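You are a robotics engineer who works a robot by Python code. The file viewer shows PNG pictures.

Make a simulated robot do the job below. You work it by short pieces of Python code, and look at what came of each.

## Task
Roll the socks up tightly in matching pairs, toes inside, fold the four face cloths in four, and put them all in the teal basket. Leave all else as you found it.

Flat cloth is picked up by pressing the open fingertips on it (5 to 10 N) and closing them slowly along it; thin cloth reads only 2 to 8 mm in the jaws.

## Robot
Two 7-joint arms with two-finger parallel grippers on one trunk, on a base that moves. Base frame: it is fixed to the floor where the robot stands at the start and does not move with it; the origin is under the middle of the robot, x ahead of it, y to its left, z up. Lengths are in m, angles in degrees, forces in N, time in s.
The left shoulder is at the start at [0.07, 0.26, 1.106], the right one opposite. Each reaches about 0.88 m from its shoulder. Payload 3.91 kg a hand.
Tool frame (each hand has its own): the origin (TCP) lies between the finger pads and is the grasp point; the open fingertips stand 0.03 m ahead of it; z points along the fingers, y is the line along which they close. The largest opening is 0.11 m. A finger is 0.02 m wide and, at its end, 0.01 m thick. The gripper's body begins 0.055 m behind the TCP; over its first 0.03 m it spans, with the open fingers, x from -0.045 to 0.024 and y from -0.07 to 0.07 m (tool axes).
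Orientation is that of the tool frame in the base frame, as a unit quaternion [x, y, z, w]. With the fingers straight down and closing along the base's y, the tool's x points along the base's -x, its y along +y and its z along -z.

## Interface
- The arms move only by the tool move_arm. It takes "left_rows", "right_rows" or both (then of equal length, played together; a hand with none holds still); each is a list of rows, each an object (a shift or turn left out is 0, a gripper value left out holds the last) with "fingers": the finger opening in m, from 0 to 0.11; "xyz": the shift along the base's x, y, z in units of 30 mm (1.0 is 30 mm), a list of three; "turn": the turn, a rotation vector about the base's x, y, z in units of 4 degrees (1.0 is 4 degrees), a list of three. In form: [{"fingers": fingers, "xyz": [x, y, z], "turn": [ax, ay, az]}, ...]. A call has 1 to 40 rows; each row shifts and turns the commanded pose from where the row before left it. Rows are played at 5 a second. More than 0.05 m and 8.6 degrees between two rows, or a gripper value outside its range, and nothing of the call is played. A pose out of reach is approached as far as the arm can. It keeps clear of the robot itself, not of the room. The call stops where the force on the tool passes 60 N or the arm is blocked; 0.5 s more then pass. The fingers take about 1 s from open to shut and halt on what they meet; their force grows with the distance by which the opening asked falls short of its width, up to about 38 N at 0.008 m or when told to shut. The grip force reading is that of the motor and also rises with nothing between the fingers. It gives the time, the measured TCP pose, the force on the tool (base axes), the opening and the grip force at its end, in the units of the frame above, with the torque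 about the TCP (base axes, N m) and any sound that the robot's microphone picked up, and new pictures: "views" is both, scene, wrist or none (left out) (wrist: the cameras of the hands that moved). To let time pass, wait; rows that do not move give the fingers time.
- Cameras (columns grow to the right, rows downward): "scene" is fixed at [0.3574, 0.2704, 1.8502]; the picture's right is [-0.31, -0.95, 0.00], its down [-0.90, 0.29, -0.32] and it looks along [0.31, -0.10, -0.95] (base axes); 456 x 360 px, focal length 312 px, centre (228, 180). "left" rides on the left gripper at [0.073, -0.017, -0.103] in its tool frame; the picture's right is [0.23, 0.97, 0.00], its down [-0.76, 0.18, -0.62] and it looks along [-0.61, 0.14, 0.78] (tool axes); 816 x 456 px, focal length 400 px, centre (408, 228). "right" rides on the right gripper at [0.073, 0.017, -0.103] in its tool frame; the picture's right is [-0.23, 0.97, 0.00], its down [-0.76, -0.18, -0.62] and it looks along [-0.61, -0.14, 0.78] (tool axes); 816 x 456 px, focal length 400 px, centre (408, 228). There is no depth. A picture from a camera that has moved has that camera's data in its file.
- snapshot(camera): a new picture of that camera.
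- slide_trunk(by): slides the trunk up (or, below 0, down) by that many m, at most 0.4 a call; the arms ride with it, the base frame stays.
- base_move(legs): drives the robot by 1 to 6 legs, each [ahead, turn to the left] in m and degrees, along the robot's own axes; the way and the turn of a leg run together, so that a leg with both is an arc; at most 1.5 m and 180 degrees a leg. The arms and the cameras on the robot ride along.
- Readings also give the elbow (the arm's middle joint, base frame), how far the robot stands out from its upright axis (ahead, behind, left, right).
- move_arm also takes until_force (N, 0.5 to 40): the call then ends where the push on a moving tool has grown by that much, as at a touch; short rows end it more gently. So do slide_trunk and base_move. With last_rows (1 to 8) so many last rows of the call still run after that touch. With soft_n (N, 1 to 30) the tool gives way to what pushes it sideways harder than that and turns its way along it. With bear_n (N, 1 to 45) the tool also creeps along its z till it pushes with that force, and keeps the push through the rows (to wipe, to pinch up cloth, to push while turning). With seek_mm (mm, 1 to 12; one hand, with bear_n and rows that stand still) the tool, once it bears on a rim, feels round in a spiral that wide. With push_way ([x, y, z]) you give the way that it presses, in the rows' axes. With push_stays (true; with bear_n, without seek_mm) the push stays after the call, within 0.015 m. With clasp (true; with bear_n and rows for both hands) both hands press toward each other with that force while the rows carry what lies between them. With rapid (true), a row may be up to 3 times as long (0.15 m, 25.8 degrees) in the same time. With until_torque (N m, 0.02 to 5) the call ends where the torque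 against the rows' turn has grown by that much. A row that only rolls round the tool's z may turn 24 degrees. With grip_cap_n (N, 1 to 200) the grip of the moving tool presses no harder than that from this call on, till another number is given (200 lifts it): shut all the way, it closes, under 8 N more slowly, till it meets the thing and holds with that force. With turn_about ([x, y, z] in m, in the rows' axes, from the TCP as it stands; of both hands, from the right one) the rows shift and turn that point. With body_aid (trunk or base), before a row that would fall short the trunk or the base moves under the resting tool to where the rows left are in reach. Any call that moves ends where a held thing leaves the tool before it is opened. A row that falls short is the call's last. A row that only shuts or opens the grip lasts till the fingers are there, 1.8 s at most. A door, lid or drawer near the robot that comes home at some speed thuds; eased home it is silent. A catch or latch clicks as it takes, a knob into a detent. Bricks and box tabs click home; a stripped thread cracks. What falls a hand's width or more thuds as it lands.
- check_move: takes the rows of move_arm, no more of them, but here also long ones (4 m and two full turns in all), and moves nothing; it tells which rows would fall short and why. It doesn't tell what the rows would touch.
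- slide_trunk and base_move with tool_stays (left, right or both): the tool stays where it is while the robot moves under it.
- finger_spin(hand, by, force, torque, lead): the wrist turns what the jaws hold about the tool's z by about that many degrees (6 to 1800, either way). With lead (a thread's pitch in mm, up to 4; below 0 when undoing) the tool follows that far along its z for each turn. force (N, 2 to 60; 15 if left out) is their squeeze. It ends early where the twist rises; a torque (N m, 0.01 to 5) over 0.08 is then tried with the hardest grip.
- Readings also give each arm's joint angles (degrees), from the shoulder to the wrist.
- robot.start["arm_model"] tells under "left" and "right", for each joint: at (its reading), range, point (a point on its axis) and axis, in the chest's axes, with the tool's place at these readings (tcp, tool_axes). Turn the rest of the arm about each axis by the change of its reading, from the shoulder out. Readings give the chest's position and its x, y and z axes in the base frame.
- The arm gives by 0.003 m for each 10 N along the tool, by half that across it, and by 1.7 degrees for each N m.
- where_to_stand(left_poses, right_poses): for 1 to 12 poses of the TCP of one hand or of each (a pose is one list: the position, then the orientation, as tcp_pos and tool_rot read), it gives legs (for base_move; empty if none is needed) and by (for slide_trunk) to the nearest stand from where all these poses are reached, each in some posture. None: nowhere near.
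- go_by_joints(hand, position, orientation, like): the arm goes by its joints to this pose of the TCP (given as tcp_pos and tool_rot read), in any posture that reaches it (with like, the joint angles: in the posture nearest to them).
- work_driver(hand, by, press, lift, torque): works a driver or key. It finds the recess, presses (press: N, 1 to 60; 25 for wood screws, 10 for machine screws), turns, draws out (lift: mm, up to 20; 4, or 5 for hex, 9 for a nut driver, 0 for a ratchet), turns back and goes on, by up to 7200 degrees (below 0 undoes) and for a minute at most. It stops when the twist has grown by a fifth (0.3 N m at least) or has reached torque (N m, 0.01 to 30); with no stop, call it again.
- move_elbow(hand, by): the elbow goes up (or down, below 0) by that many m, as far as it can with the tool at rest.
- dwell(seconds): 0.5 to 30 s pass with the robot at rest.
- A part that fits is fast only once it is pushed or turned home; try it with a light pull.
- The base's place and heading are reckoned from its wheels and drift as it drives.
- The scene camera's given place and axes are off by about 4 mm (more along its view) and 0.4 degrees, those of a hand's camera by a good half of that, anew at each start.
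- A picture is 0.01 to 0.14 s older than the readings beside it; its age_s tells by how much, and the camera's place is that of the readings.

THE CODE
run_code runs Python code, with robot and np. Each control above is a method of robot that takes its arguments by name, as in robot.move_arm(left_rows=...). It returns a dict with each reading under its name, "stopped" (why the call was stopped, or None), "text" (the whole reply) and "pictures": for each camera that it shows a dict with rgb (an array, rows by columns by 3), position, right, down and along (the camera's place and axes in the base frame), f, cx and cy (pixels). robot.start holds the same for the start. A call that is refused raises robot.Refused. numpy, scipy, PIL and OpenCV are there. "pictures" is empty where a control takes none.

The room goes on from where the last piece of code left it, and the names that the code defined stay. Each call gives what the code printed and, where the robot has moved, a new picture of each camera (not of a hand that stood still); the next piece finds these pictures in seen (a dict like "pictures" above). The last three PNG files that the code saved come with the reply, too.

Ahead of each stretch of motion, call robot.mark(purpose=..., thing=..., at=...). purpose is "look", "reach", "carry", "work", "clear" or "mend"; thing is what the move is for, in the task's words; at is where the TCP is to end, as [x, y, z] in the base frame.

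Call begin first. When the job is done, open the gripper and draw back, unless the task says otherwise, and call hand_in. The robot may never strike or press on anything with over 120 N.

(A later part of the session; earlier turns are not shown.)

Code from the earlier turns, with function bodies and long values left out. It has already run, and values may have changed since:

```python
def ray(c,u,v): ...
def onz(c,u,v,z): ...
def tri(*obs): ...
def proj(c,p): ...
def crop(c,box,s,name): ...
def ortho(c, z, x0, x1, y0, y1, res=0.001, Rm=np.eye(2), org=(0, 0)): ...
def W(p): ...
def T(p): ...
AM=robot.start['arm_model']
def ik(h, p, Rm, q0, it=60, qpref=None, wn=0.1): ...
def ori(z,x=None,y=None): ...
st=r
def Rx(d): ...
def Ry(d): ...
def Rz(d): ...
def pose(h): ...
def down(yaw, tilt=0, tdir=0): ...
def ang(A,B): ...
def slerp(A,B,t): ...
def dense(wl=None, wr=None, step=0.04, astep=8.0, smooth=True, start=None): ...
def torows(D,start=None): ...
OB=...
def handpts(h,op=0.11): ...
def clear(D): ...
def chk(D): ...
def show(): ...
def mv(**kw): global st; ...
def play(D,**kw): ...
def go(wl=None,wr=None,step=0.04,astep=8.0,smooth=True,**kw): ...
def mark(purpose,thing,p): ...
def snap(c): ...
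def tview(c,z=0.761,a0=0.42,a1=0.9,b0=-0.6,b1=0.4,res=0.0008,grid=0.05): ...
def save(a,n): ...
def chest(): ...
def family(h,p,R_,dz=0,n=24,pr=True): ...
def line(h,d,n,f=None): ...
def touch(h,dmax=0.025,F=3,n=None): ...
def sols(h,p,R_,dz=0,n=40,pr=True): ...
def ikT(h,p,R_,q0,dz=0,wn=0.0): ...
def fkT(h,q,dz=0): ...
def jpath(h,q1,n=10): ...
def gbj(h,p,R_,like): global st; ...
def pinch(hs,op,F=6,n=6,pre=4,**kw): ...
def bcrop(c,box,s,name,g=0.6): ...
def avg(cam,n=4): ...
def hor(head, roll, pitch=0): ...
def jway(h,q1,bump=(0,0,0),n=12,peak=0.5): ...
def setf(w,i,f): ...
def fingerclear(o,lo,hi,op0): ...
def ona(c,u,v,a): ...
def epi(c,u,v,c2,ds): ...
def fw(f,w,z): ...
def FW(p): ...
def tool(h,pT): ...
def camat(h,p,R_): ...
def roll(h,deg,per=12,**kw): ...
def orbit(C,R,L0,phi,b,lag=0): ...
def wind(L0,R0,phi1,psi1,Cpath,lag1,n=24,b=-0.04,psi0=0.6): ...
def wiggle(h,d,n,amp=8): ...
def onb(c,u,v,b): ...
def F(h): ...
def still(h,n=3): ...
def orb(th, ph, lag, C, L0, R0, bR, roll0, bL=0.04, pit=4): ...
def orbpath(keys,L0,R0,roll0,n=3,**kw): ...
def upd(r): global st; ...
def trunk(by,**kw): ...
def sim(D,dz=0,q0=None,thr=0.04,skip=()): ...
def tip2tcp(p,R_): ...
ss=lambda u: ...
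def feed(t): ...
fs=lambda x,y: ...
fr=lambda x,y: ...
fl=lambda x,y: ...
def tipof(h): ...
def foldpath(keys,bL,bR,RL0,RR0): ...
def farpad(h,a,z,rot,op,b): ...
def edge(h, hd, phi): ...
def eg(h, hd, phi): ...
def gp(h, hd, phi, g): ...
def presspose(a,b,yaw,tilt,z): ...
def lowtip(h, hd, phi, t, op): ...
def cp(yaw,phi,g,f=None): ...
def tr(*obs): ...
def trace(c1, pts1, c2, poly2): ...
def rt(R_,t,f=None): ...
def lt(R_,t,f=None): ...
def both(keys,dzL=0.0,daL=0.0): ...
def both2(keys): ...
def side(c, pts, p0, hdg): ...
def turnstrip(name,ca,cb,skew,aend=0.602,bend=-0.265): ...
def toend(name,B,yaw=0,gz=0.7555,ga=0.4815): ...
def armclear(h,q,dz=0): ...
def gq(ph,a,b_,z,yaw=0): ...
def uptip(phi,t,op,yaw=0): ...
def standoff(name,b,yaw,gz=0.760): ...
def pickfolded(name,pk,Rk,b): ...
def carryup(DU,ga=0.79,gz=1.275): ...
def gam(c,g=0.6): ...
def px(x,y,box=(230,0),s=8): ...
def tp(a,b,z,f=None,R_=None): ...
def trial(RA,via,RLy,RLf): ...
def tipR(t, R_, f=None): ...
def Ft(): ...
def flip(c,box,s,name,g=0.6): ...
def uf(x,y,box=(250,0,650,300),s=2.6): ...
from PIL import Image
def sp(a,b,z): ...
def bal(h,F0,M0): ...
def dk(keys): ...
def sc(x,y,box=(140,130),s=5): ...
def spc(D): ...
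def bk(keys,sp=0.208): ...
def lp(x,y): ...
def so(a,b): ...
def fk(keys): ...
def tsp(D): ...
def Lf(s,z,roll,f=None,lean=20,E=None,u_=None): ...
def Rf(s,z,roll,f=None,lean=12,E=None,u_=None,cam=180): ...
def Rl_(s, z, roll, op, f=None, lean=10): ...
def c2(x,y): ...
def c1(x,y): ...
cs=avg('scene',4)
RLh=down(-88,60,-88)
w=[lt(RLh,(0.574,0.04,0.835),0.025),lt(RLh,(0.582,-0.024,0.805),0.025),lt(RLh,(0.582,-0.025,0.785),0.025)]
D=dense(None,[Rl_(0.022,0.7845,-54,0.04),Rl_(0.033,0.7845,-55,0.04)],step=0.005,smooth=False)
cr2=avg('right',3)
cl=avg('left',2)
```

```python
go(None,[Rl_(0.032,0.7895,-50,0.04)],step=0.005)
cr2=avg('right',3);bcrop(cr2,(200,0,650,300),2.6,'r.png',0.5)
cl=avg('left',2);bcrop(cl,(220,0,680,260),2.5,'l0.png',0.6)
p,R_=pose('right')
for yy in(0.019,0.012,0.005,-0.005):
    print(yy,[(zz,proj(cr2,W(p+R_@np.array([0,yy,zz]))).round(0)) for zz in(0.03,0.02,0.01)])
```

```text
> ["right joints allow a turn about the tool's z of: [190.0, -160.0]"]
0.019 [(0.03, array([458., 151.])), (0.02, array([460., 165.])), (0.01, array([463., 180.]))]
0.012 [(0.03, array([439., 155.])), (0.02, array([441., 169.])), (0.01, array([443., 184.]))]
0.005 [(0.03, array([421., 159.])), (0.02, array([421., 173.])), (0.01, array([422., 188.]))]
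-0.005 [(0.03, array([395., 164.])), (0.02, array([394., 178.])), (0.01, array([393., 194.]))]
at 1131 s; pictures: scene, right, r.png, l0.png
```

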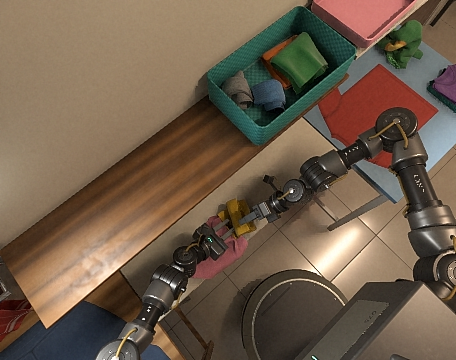

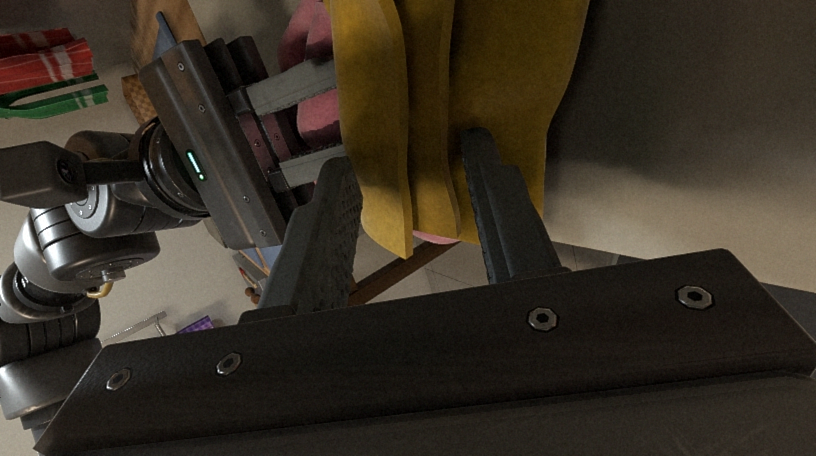

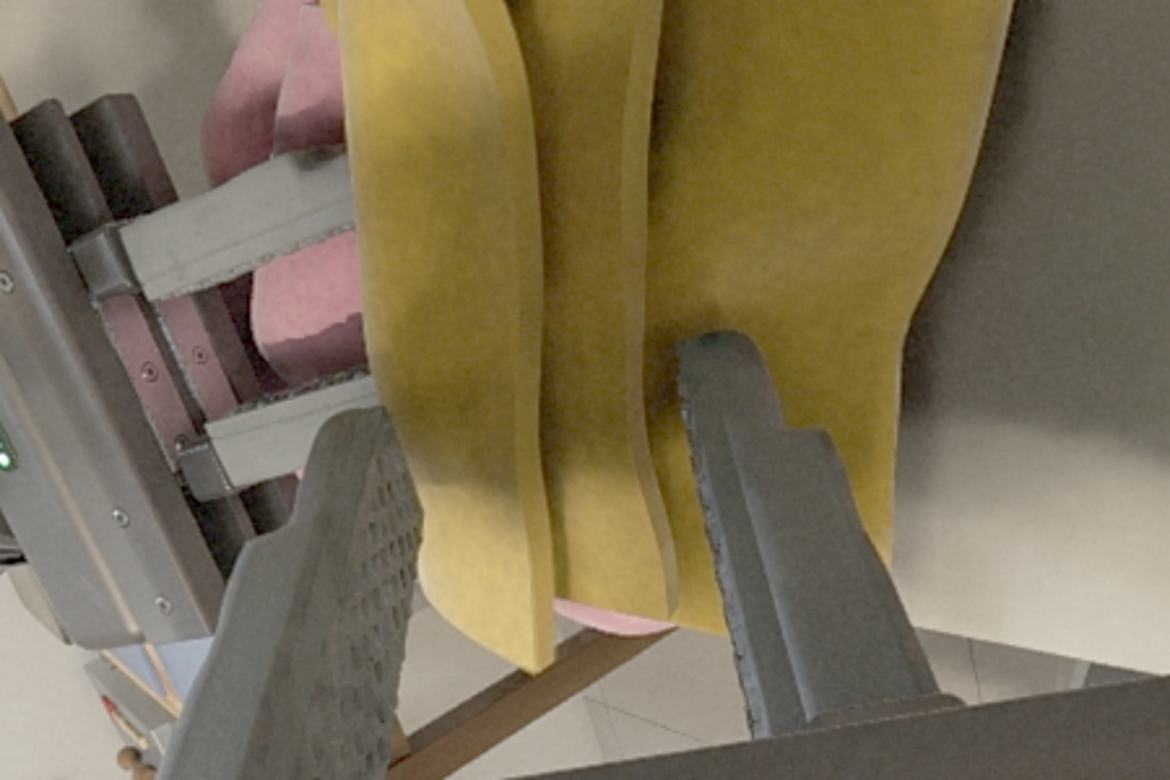

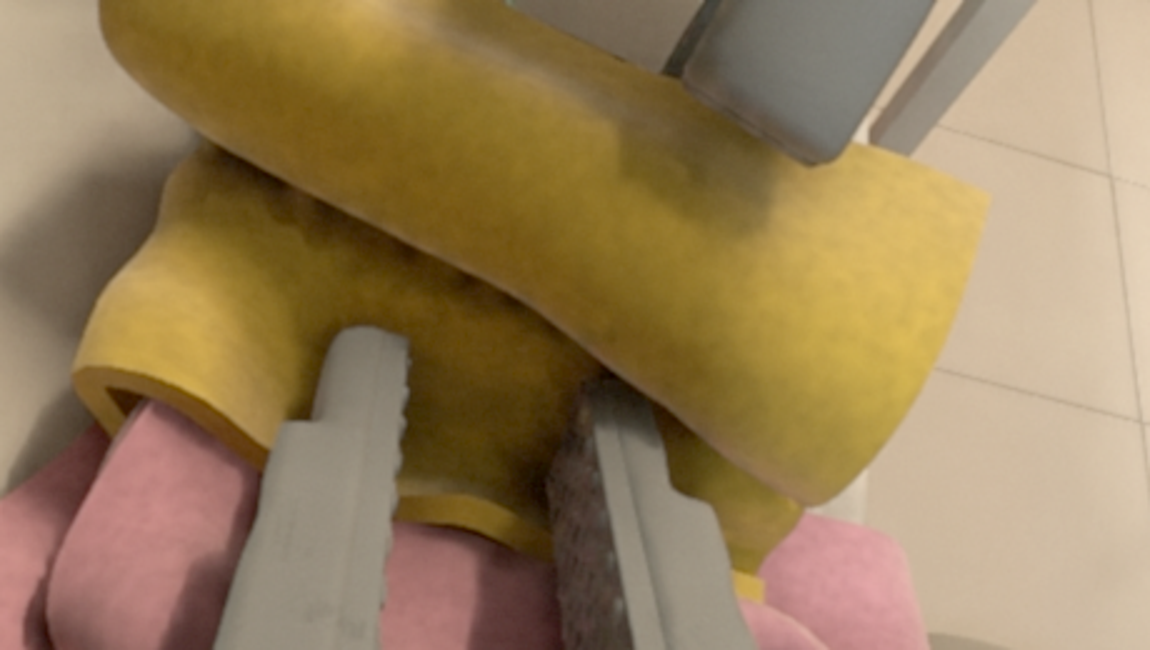

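```python
c_,e=tr((cr2,405,258),(cl,616,79));print(c_,e,(R_.T@(c_-p)).round(4))
trace(cr2,[(404,150),(404,185),(403,215)],cl,[(616,79),(560,57),(520,44),(487,30),(450,14),(420,0)])
print(p,R_.round(2))
```

```text
[ 0.5212 -0.0589  0.8178] [0.0, 0.0] [-0.0364 -0.0096  0.0175]
(404, 150) [ 0.5649 -0.0725  0.8111] [0.0001, 0.0001]
(404, 185) [ 0.552  -0.0681  0.8129] [0.0, 0.0]
(403, 215) [ 0.5404 -0.0645  0.8154] [0.0, 0.0]
[ 0.5505 -0.0872  0.8256] [[ 0.96 -0.08  0.27]
 [-0.26 -0.64  0.73]
 [ 0.11 -0.77 -0.63]]
at 1131 s; pictures: none, as the robot has not moved
```

```python
d=0.008*R_[:,1]+0.006*R_[:,2]
D={'right':[[p+d*t,R_,f] for t,f in[(0.3,0.03),(0.7,0.018),(1,0.0),(1,0.0),(1,0.0)]]}
play(D);mv(right_rows=[{}]);print(st['right_opening'],st['right_finger_force'])
cr2=avg('right',2);bcrop(cr2,(200,0,650,300),2.6,'r.png',0.5)
cl=avg('left',2);bcrop(cl,(220,0,680,260),2.5,'l0.png',0.6)
```

```text
> ["right joints allow a turn about the tool's z of: [190.0, -160.0]"]
  > ["right joints allow a turn about the tool's z of: [190.0, -160.0]"]
0.0041 38.3
at 1132 s; pictures: scene, right, r.png, l0.png
```

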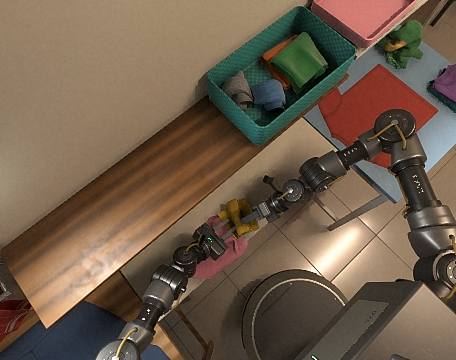

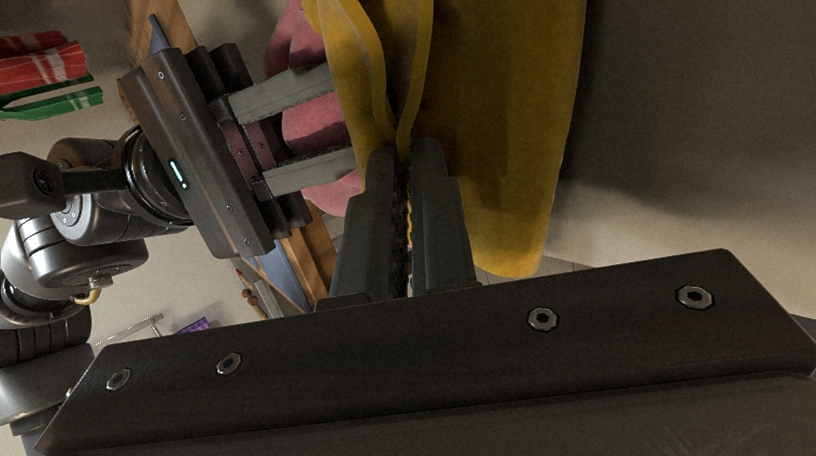

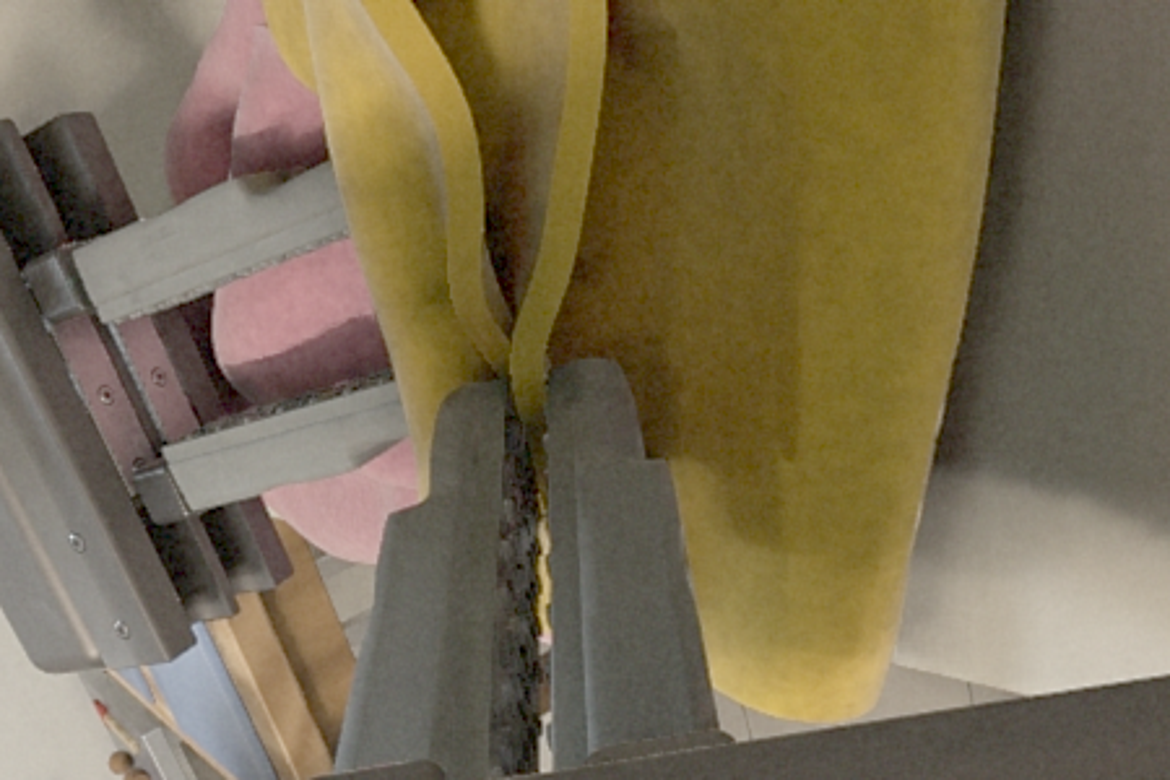

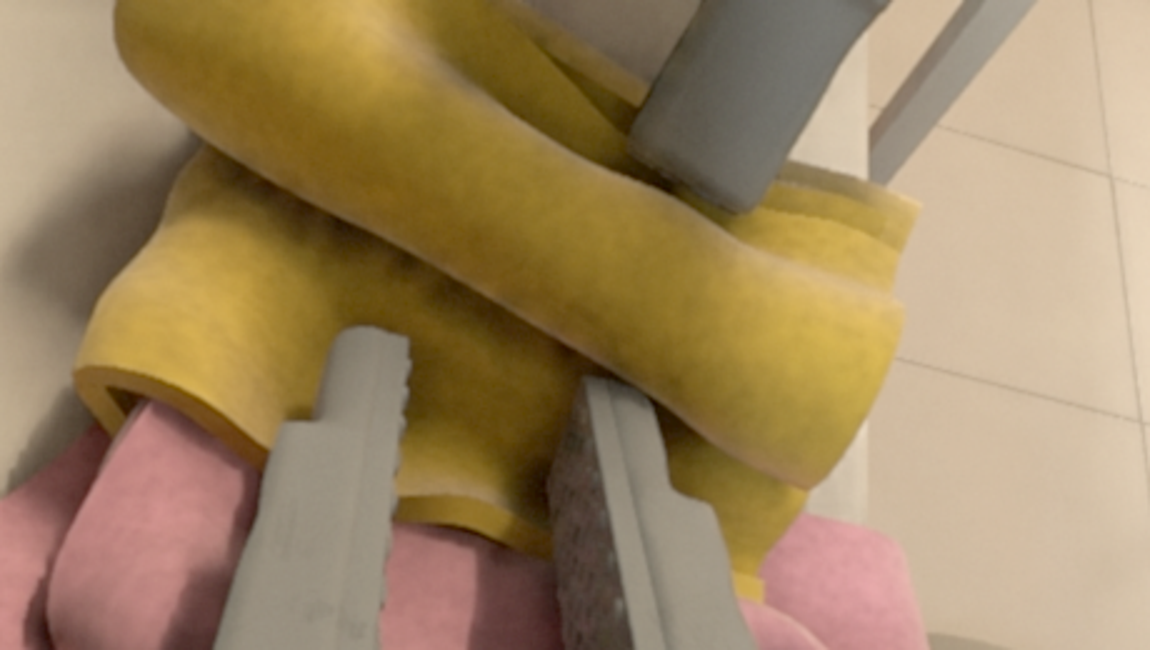

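```python
E1=np.array([0.543,-0.107,0]);print(tipof('right'))
G=lambda s,z,r,f=None,ln=12:Rf(s,z,r,f,lean=ln,E=E1,cam=0)
D=dense(None,[G(0.034,0.825,-40),G(0.028,0.86,-22)],step=0.012,astep=5);print(clear(D));sim(D)
mark('work','yellow face cloth',G(0.078,0.812,22)[0]);play(D)
cl=avg('left',2);bcrop(cl,(220,0,680,260),2.5,'l0.png',0.6)
pl,Rl=pose('left')
wl=[(pl+[0,0.006,0.02],Rl),(pl+[-0.01,0.07,0.05],Rl),lt(down(-85,72,-85),(0.55,0.14,0.86),0.04),lt(down(-85,72,-85),(0.55,0.15,0.86),0.04)]
wr=[G(0.028,0.86,-22),G(0.034,0.859,-14),G(0.05,0.852,2),G(0.068,0.83,16)]
D=dense(wl,wr,step=0.02,astep=5);chk(D);sim(D)
```

```text
[ 0.5506 -0.064   0.7958]
{}
right q [ 111.   23. -115.  121.  -48.   -9.   15.] el [ 0.47 -0.4   1.22] err 0.0 margin 21 {'table': (0.036, 0)}
  > ["right joints allow a turn about the tool's z of: [160.0, -190.0]"]
rows 13 clear {} | every row is in reach
left q [  89.   59. -118.  110.   -0.   30. -114.] el [0.35 0.56 1.08] err 0.0 margin 29 {'table': (0.027, 0)}
right q [ 114.  -14. -123.   92.  -70.   16.   17.] el [ 0.47 -0.15  1.23] err 0.0 margin 9 {'shelf': (0.033, 8)}
at 1134 s; pictures: scene, right, l0.png
```

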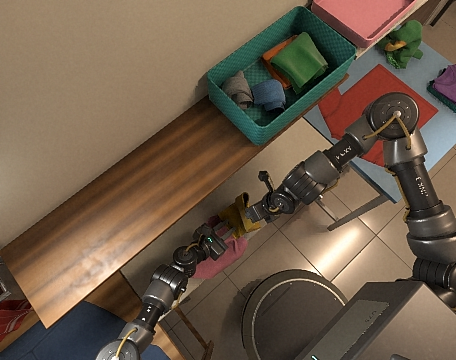

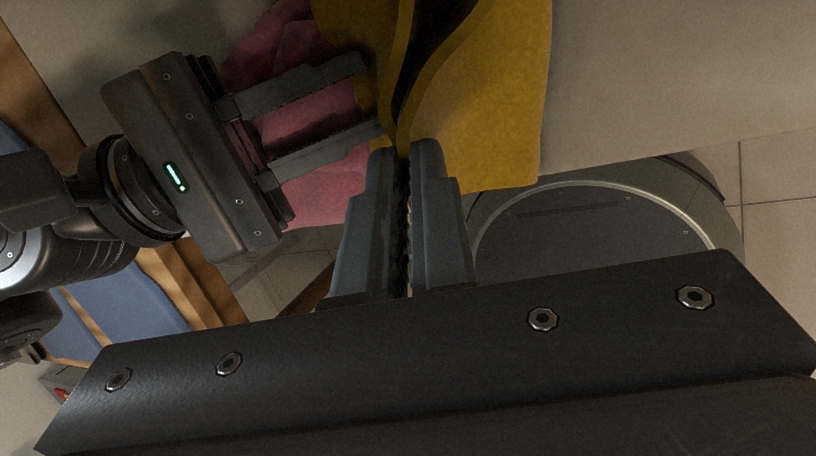

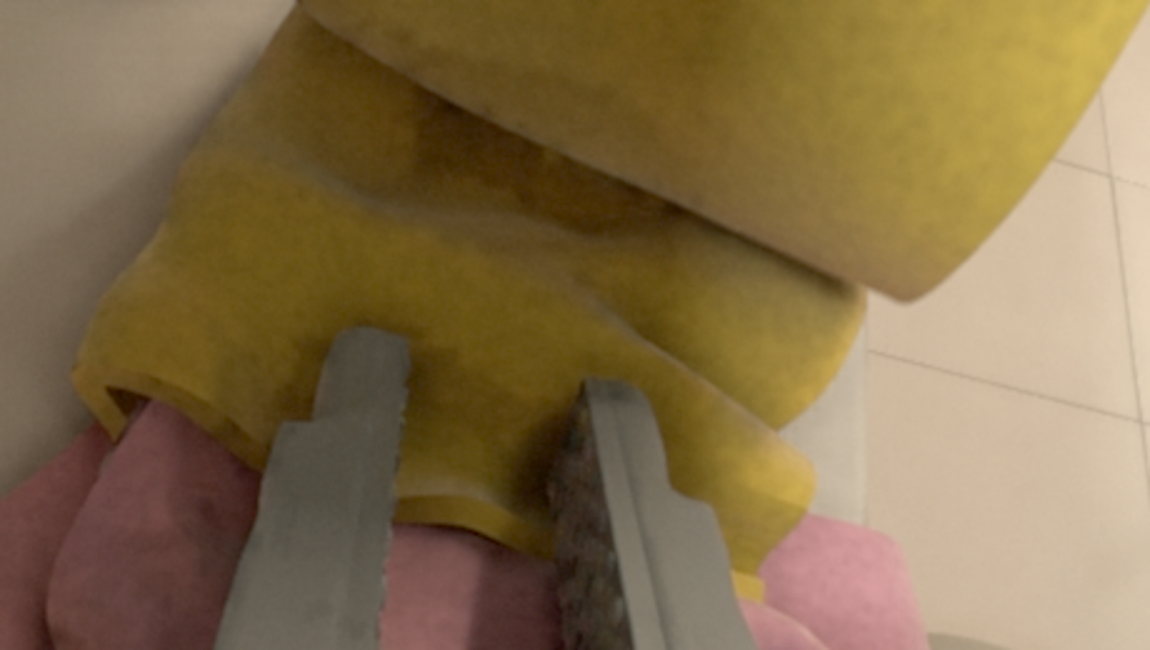

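```python
D=dense(None,[G(0.005,0.882,-18)],step=0.005,astep=5);print(clear(D));play(D,until_force=1.5);show()
cl=avg('left',2);bcrop(cl,(220,0,680,260),2.5,'l0.png',0.6)
```

```text
{}
  > ["right joints allow a turn about the tool's z of: [150.0, -190.0]"]
left p [ 0.5813 -0.0039  0.7953] z [ 0.03 -0.87 -0.49] x [ 0.02 -0.49  0.87] op 0.0248 gf 0.1 F [-0.3 -1.6  2.9] q [83.0, 28.8, -116.8, 97.6, -4.1, 12.1, -109.1] el [0.47 0.41 1.05]
right p [ 0.5459 -0.1116  0.9123] z [ 0.25  0.27 -0.93] x [ 0.96 -0.2   0.2 ] op 0.0041 gf 38.0 F [-0.3 -0.6  0. ] q [115.8, 23.9, -114.7, 122.4, -52.2, -3.6, 17.0] el [ 0.46 -0.4   1.25]
t 1136.3 chest z 1.104 stopped None []
at 1136 s; pictures: scene, right, l0.png
```

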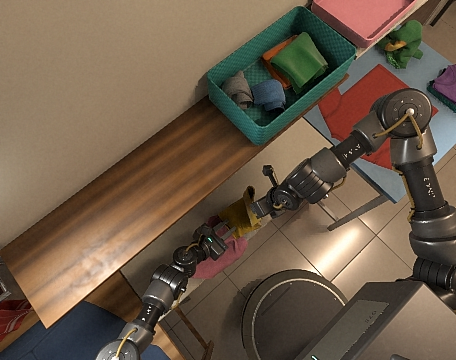

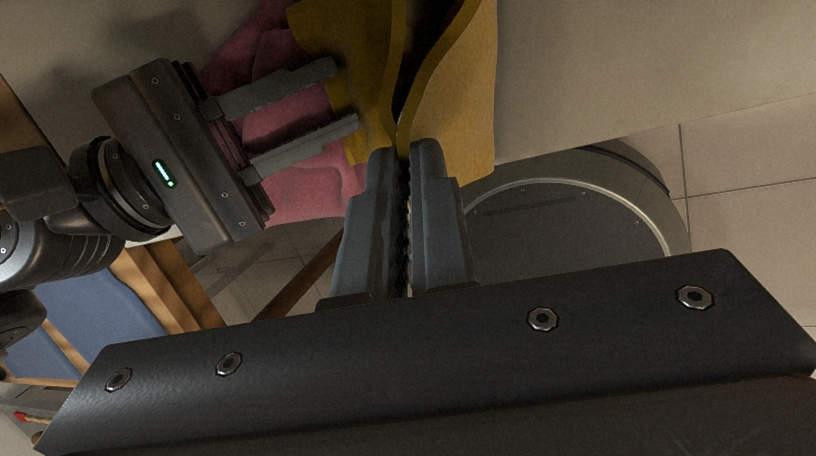

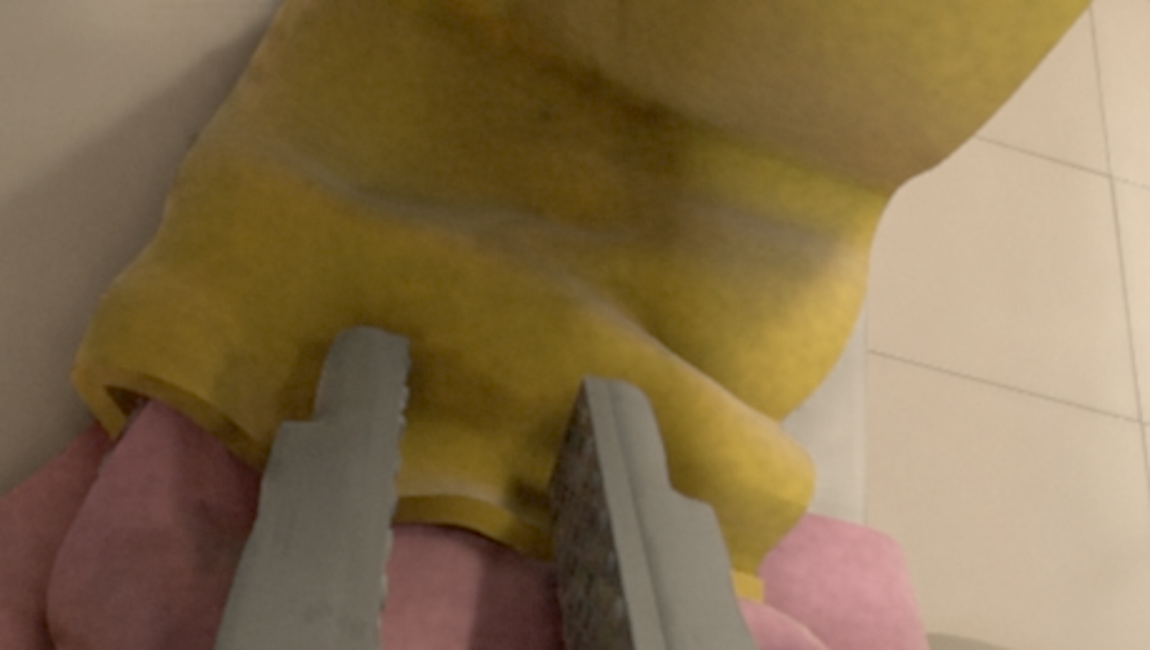

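```python
pl,Rl=pose('left')
wl=[(pl+[0,0.006,0.02],Rl),(pl+[-0.01,0.07,0.05],Rl),lt(down(-85,72,-85),(0.55,0.14,0.86),0.04),lt(down(-85,72,-85),(0.55,0.15,0.86),0.04)]
wr=[G(0.008,0.881,-16),G(0.024,0.874,-8),G(0.048,0.858,6),G(0.069,0.831,18)]
D=dense(wl,wr,step=0.018,astep=4.5);print(clear(D));sim(D);play(D);show()
cr2=avg('right',2);bcrop(cr2,(150,0,650,300),2.4,'r.png',0.5)
cl=avg('left',2);bcrop(cl,(240,0,540,160),3.5,'l0.png',0.6)
```

```text
{('right', 'shelf'): (0.026, 9)}
left q [  89.   59. -118.  110.   -0.   30. -114.] el [0.35 0.56 1.08] err 0.0 margin 29 {'table': (0.025, 0)}
right q [ 114.  -16. -124.   90.  -71.   18.   16.] el [ 0.46 -0.14  1.23] err 0.0 margin 7 {'shelf': (0.026, 6)}
  > ["left joints allow a turn about the tool's z of: [60.0, -290.0]", "right joints allow a turn about the tool's z of: [160.0, -80.0]"]
left p [0.548  0.1754 0.8778] z [ 0.08 -0.95 -0.31] x [ 0.03 -0.31  0.95] op 0.0398 gf 0.0 F [ 0.3 -1.4  0.2] q [87.3, 58.9, -116.6, 109.6, -1.5, 30.0, -114.5] el [0.35 0.56 1.08]
right p [ 0.5573 -0.0296  0.8605] z [ 0.17 -0.33 -0.93] x [ 0.98 -0.06  0.2 ] op 0.0037 gf 37.8 F [-0.1 -0.4  0.4] q [113.4, -16.3, -123.9, 90.6, -71.3, 17.1, 16.0] el [ 0.46 -0.14  1.23]
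t 1139.8 chest z 1.1078 stopped None []
at 1140 s; pictures: scene, right, left, r.png, l0.png
```

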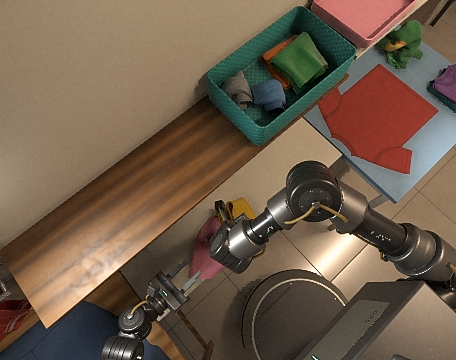

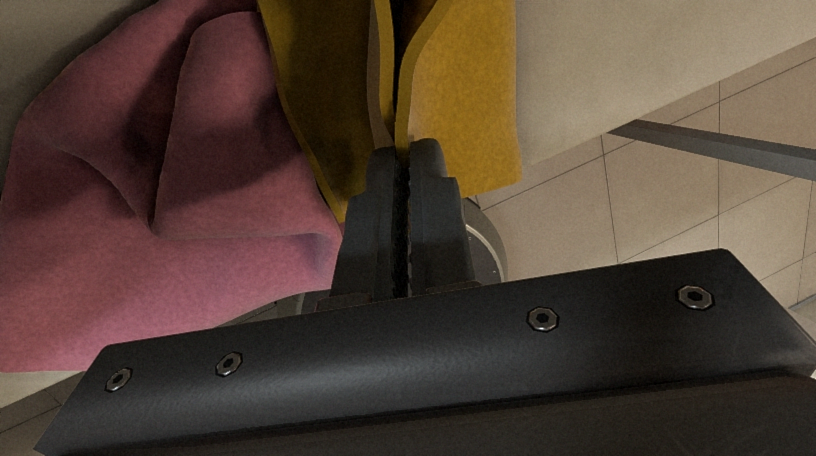

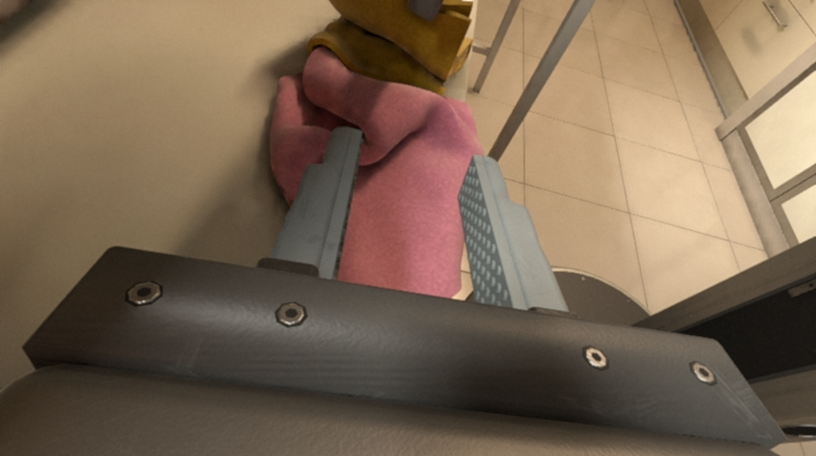

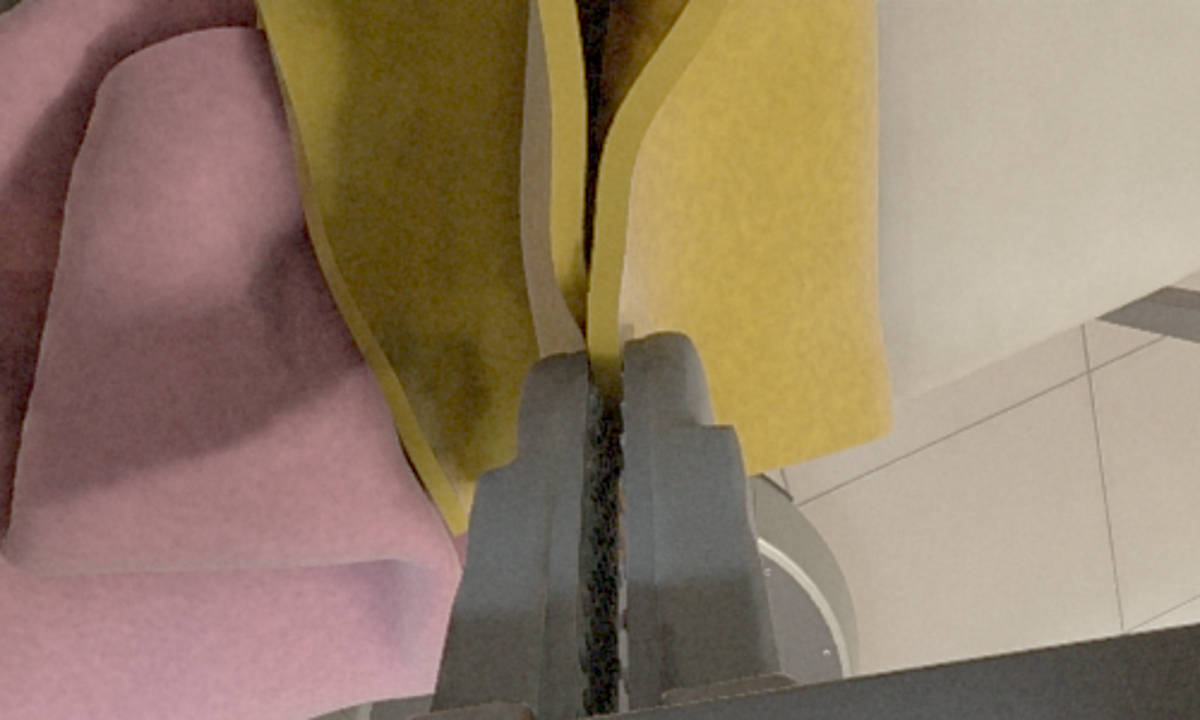

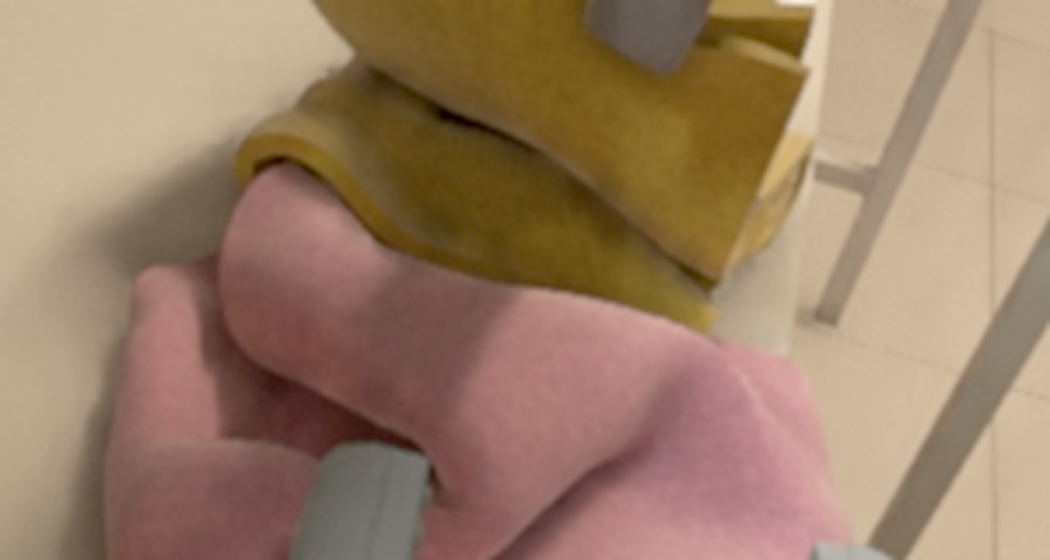

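```python
D=dense(None,[G(0.079,0.816,22),G(0.084,0.80,24)],step=0.008,astep=4);print(clear(D));sim(D);play(D)
mark('clear','yellow face cloth',G(0.09,0.85,15)[0])
D={'right':[list(G(s,z,r,f)) for s,z,r,f in[(0.085,0.801,24,0.022),(0.088,0.805,23,0.034),(0.091,0.815,21,0.04),(0.088,0.832,16,0.04),(0.07,0.845,9,0.04),(0.05,0.85,2,0.04)]]}
print(clear(D));play(D);show()
cr2=avg('right',3);bcrop(cr2,(150,0,650,300),2.4,'r.png',0.5)
cl=avg('left',3);bcrop(cl,(240,0,540,160),3.5,'l0.png',0.6)
```

```text
{}
right q [ 105.  -23. -124.   77.  -81.   17.    9.] el [ 0.46 -0.1   1.18] err 0.0 margin 0 {'table': (0.032, 4)}
  > ["right joints allow a turn about the tool's z of: [160.0, -180.0]"]
{}
  > ["right joints allow a turn about the tool's z of: [150.0, -200.0]"]
left p [0.548  0.1755 0.8779] z [ 0.08 -0.95 -0.31] x [ 0.03 -0.31  0.95] op 0.0398 gf 0.1 F [ 0.1 -1.6  0.2] q [87.1, 58.9, -116.5, 109.5, -1.5, 30.0, -114.6] el [0.35 0.56 1.08]
right p [ 0.5527 -0.0571  0.8815] z [ 0.21 -0.06 -0.98] x [ 0.97 -0.12  0.22] op 0.0398 gf 0.2 F [-0.3 -0.9  0.8] q [114.0, 0.9, -116.6, 107.2, -64.8, 4.7, 21.1] el [ 0.48 -0.25  1.25]
t 1143.1 chest z 1.1083 stopped None []
at 1143 s; pictures: scene, right, r.png, l0.png
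```

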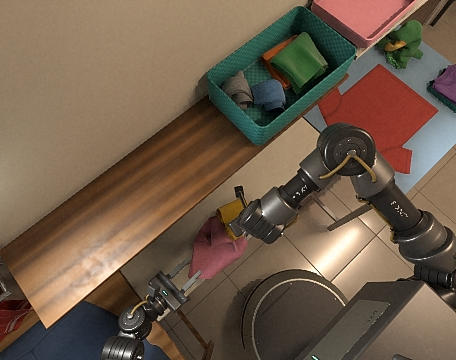

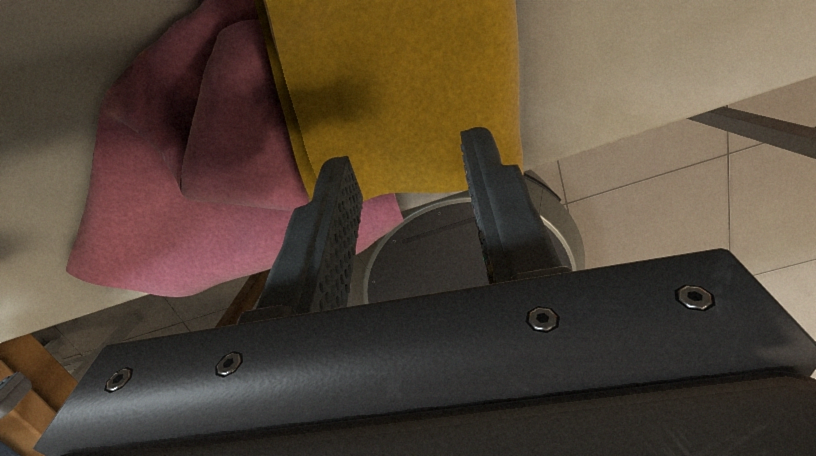

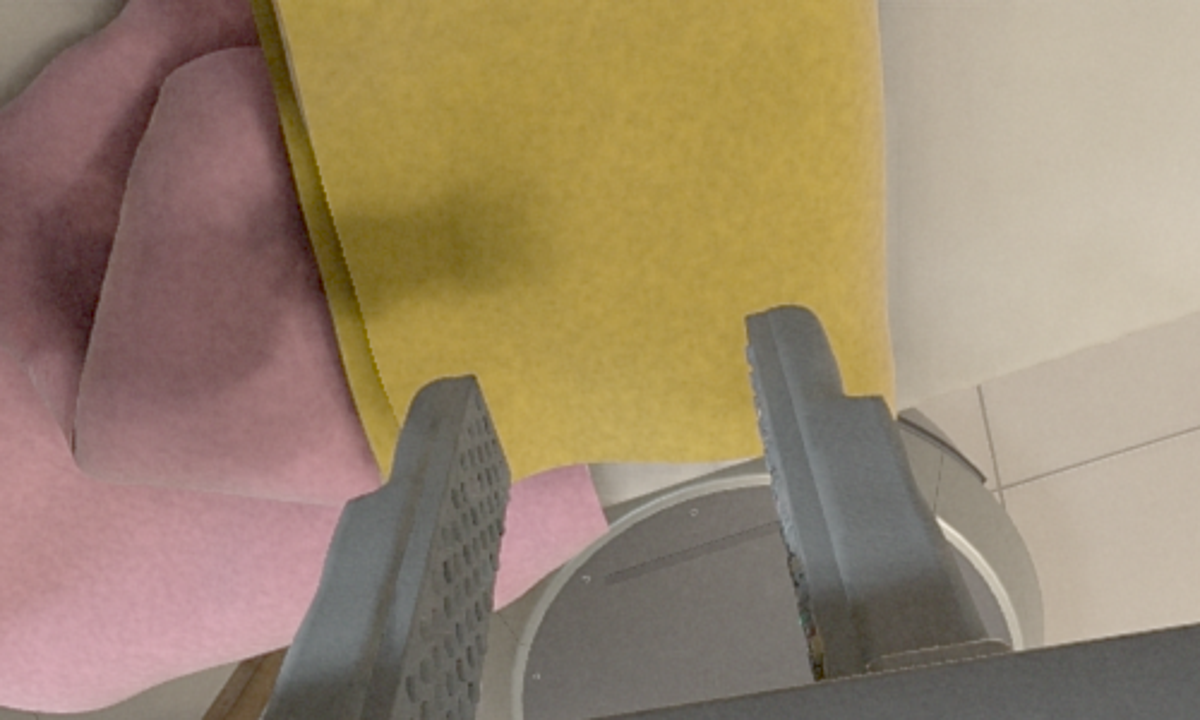

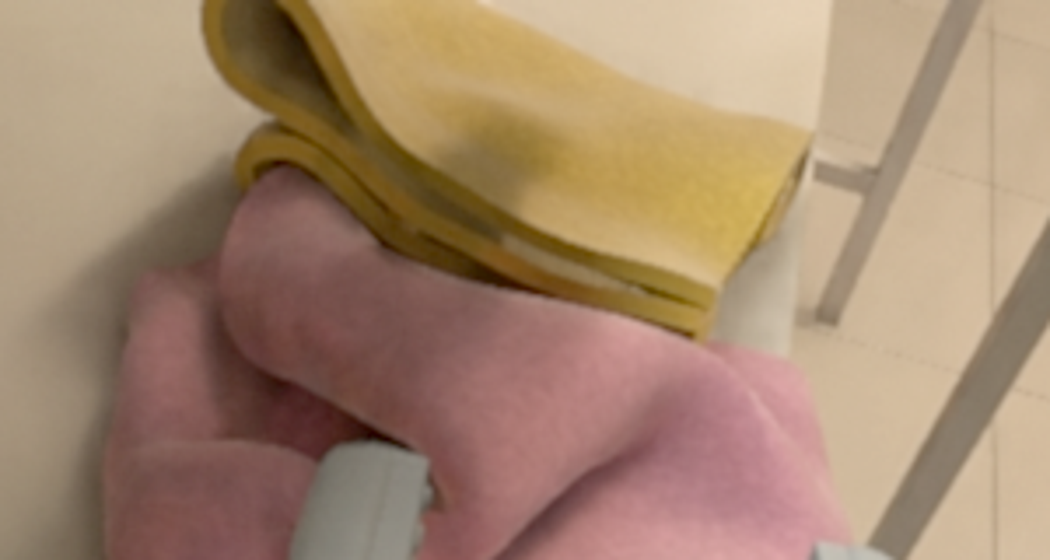

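```python
P4=T(onz(cr2,68,268,0.768));print(P4)
Rp4=down(-4,14,-4)
p,R_=pose('right');RW=eg('right',62,88)
wl=[lt(slerp(pose('left')[1],Rp4,0.5),(0.55,0.165,0.84),0.04),lt(Rp4,(0.535,0.172,0.815),0.04)]
wr=[(p+[-0.005,-0.06,0.01],slerp(R_,RW,0.5),0.05),rt(RW,(0.53,-0.15,0.88),0.05)]
D=dense(wl,wr,step=0.025,astep=7.5);chk(D);q=sim(D)
RLe=down(90,52,-90)
w2=wl+[lt(Rp4,(0.535,0.172,0.764)),lt(slerp(Rp4,RLe,0.5),(0.53,0.16,0.9)),rt(RLe,(0.53,0.13,1.03)),rt(RLe,(0.54,0.19,0.99)),rt(RLe,(0.44,0.19,0.86)),rt(RLe,(0.57,0.19,0.79))]
D2=dense(w2,None,step=0.03);print(clear(D2));sim(D2);print(robot.check_move(**torows(D2))['text'] if len(D2['left'])<=40 else len(D2['left']))
```

```text
[0.545  0.1954 0.768 ]
rows 15 clear {('right', 'shelf'): (0.004, 6), ('right', 'bFront'): (0.022, 6), ('right', 'bLeft'): (0.025, 6)} | every row is in reach
left q [ 112.   24. -124.  124.  -59.  -10.    1.] el [0.47 0.38 1.23] err 0.0 margin 14 {}
right q [ 83.  58. -98. 115. -25.  23.  63.] el [ 0.35 -0.58  1.08] err 0.0 margin 21 {'shelf': (0.005, 6), 'bFront': (0.022, 6), 'bLeft': (0.025, 5)}
{('left', 'shelf'): (0.011, 21), ('left', 'table'): (0.03, 40)}
left q [  86.   54. -111.   99.  -27.   29.   53.] el [0.37 0.54 1.08] err 0.0 margin 14 {'table': (0.008, 13), 'shelf': (0.011, 21), 'wood': (0.031, 40)}
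41
at 1143 s; pictures: scene
```

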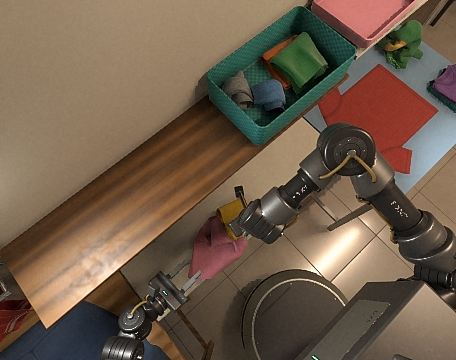

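```python
import time
print(OB)
show()
from PIL import Image
cs=snap('scene');cl=snap('left');cr=snap('right')
Image.fromarray(tview(cs,0.765,0.40,0.75,-0.25,0.35,0.0005)).save('a.png')
Image.fromarray(cl['rgb']).save('b.png');Image.fromarray(cr['rgb']).save('c.png')
```

```text
{'table': ([0.505, -0.535, 0.738], [0.85, 0.345, 0.76]), 'shelf': ([0.628, -0.55, 1.085], [0.87, 0.48, 1.105]), 'wall': ([0.846, -2, 0], [1.2, 2, 2.5]), 'wood': ([-0.2, 0.345, 0.7], [0.86, 1.2, 0.758]), 'blue': ([0.245, -1.5, 0.7], [0.86, -0.535, 0.76]), 'bFront': ([0.641, -0.523, 1.1], [0.649, -0.182, 1.202]), 'bBack': ([0.842, -0.523, 1.1], [0.85, -0.182, 1.202]), 'bLeft': ([0.643, -0.182, 1.1], [0.85, -0.175, 1.202]), 'bRight': ([0.643, -0.525, 1.1], [0.85, -0.515, 1.202])}
left p [0.548  0.1755 0.8779] z [ 0.08 -0.95 -0.31] x [ 0.03 -0.31  0.95] op 0.0398 gf 0.1 F [ 0.1 -1.6  0.2] q [87.1, 58.9, -116.5, 109.5, -1.5, 30.0, -114.6] el [0.35 0.56 1.08]
right p [ 0.5527 -0.0571  0.8815] z [ 0.21 -0.06 -0.98] x [ 0.97 -0.12  0.22] op 0.0398 gf 0.2 F [-0.3 -0.9  0.8] q [114.0, 0.9, -116.6, 107.2, -64.8, 4.7, 21.1] el [ 0.48 -0.25  1.25]
t 1143.1 chest z 1.1083 stopped None []
at 1143 s; pictures: a.png, b.png, c.png
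```

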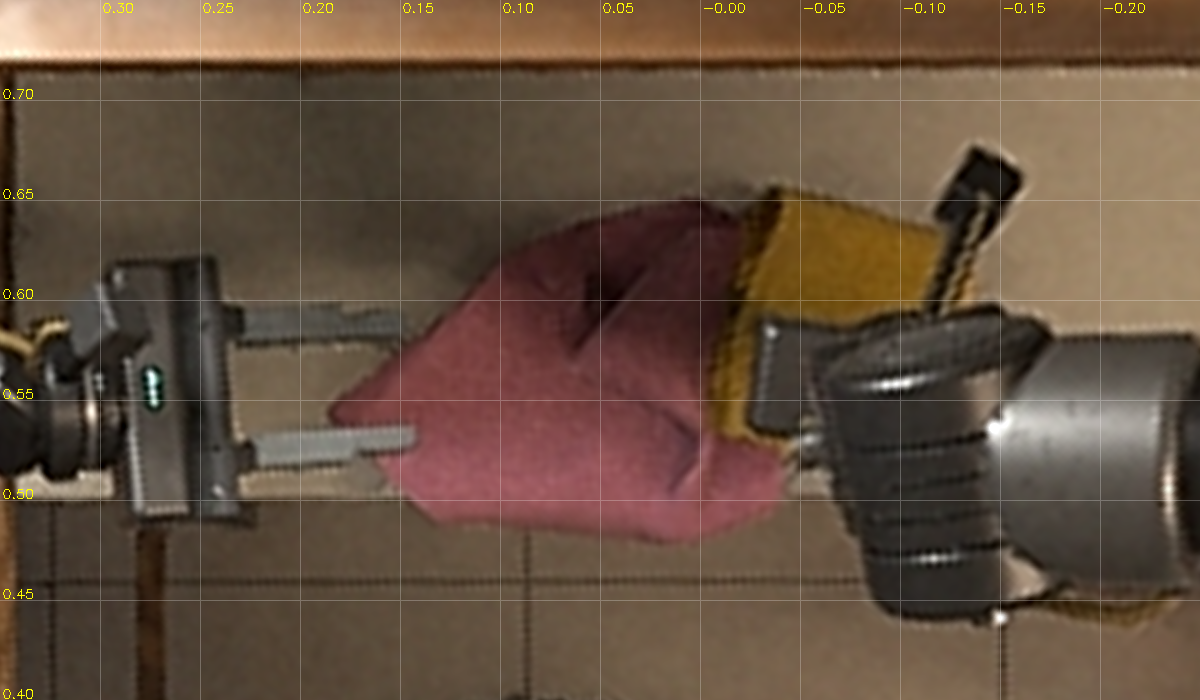

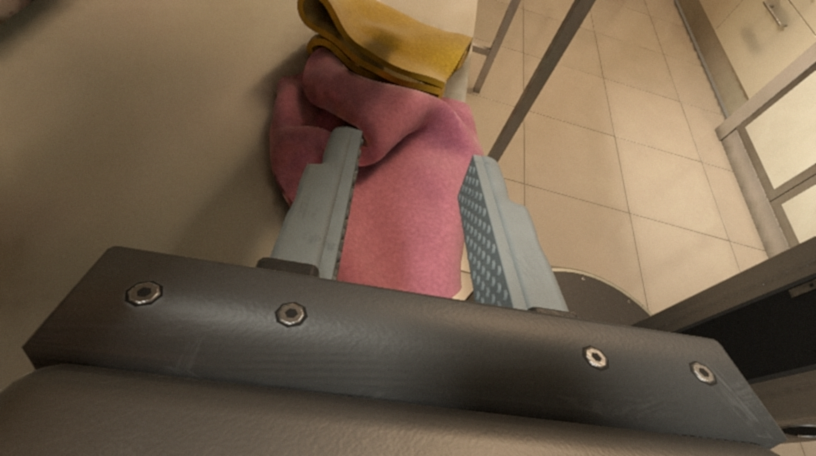

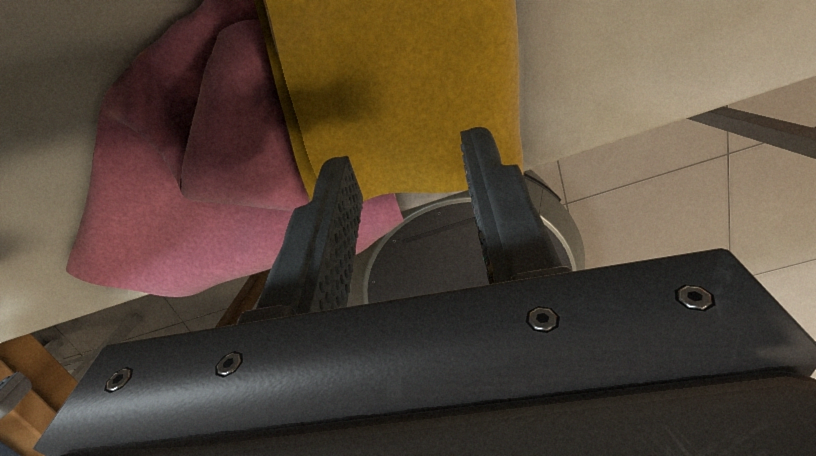

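```python
print(AM['left']['range'],AM['right']['range'])
cr=avg('right');bcrop(cr,(40,0,540,330),2.2,'a.png',0.7)
cl=avg('left');bcrop(cl,(250,0,520,310),3,'b.png',0.7)
```

```text
[[-66.0, 170.0], [-23.0, 147.0], [-147.0, 147.0], [2.0, 144.0], [-84.0, 84.0], [-115.0, 115.0], [-172.0, 172.0]] [[-66.0, 170.0], [-23.0, 147.0], [-147.0, 147.0], [2.0, 144.0], [-84.0, 84.0], [-115.0, 115.0], [-172.0, 172.0]]
at 1143 s; pictures: a.png, b.png
```

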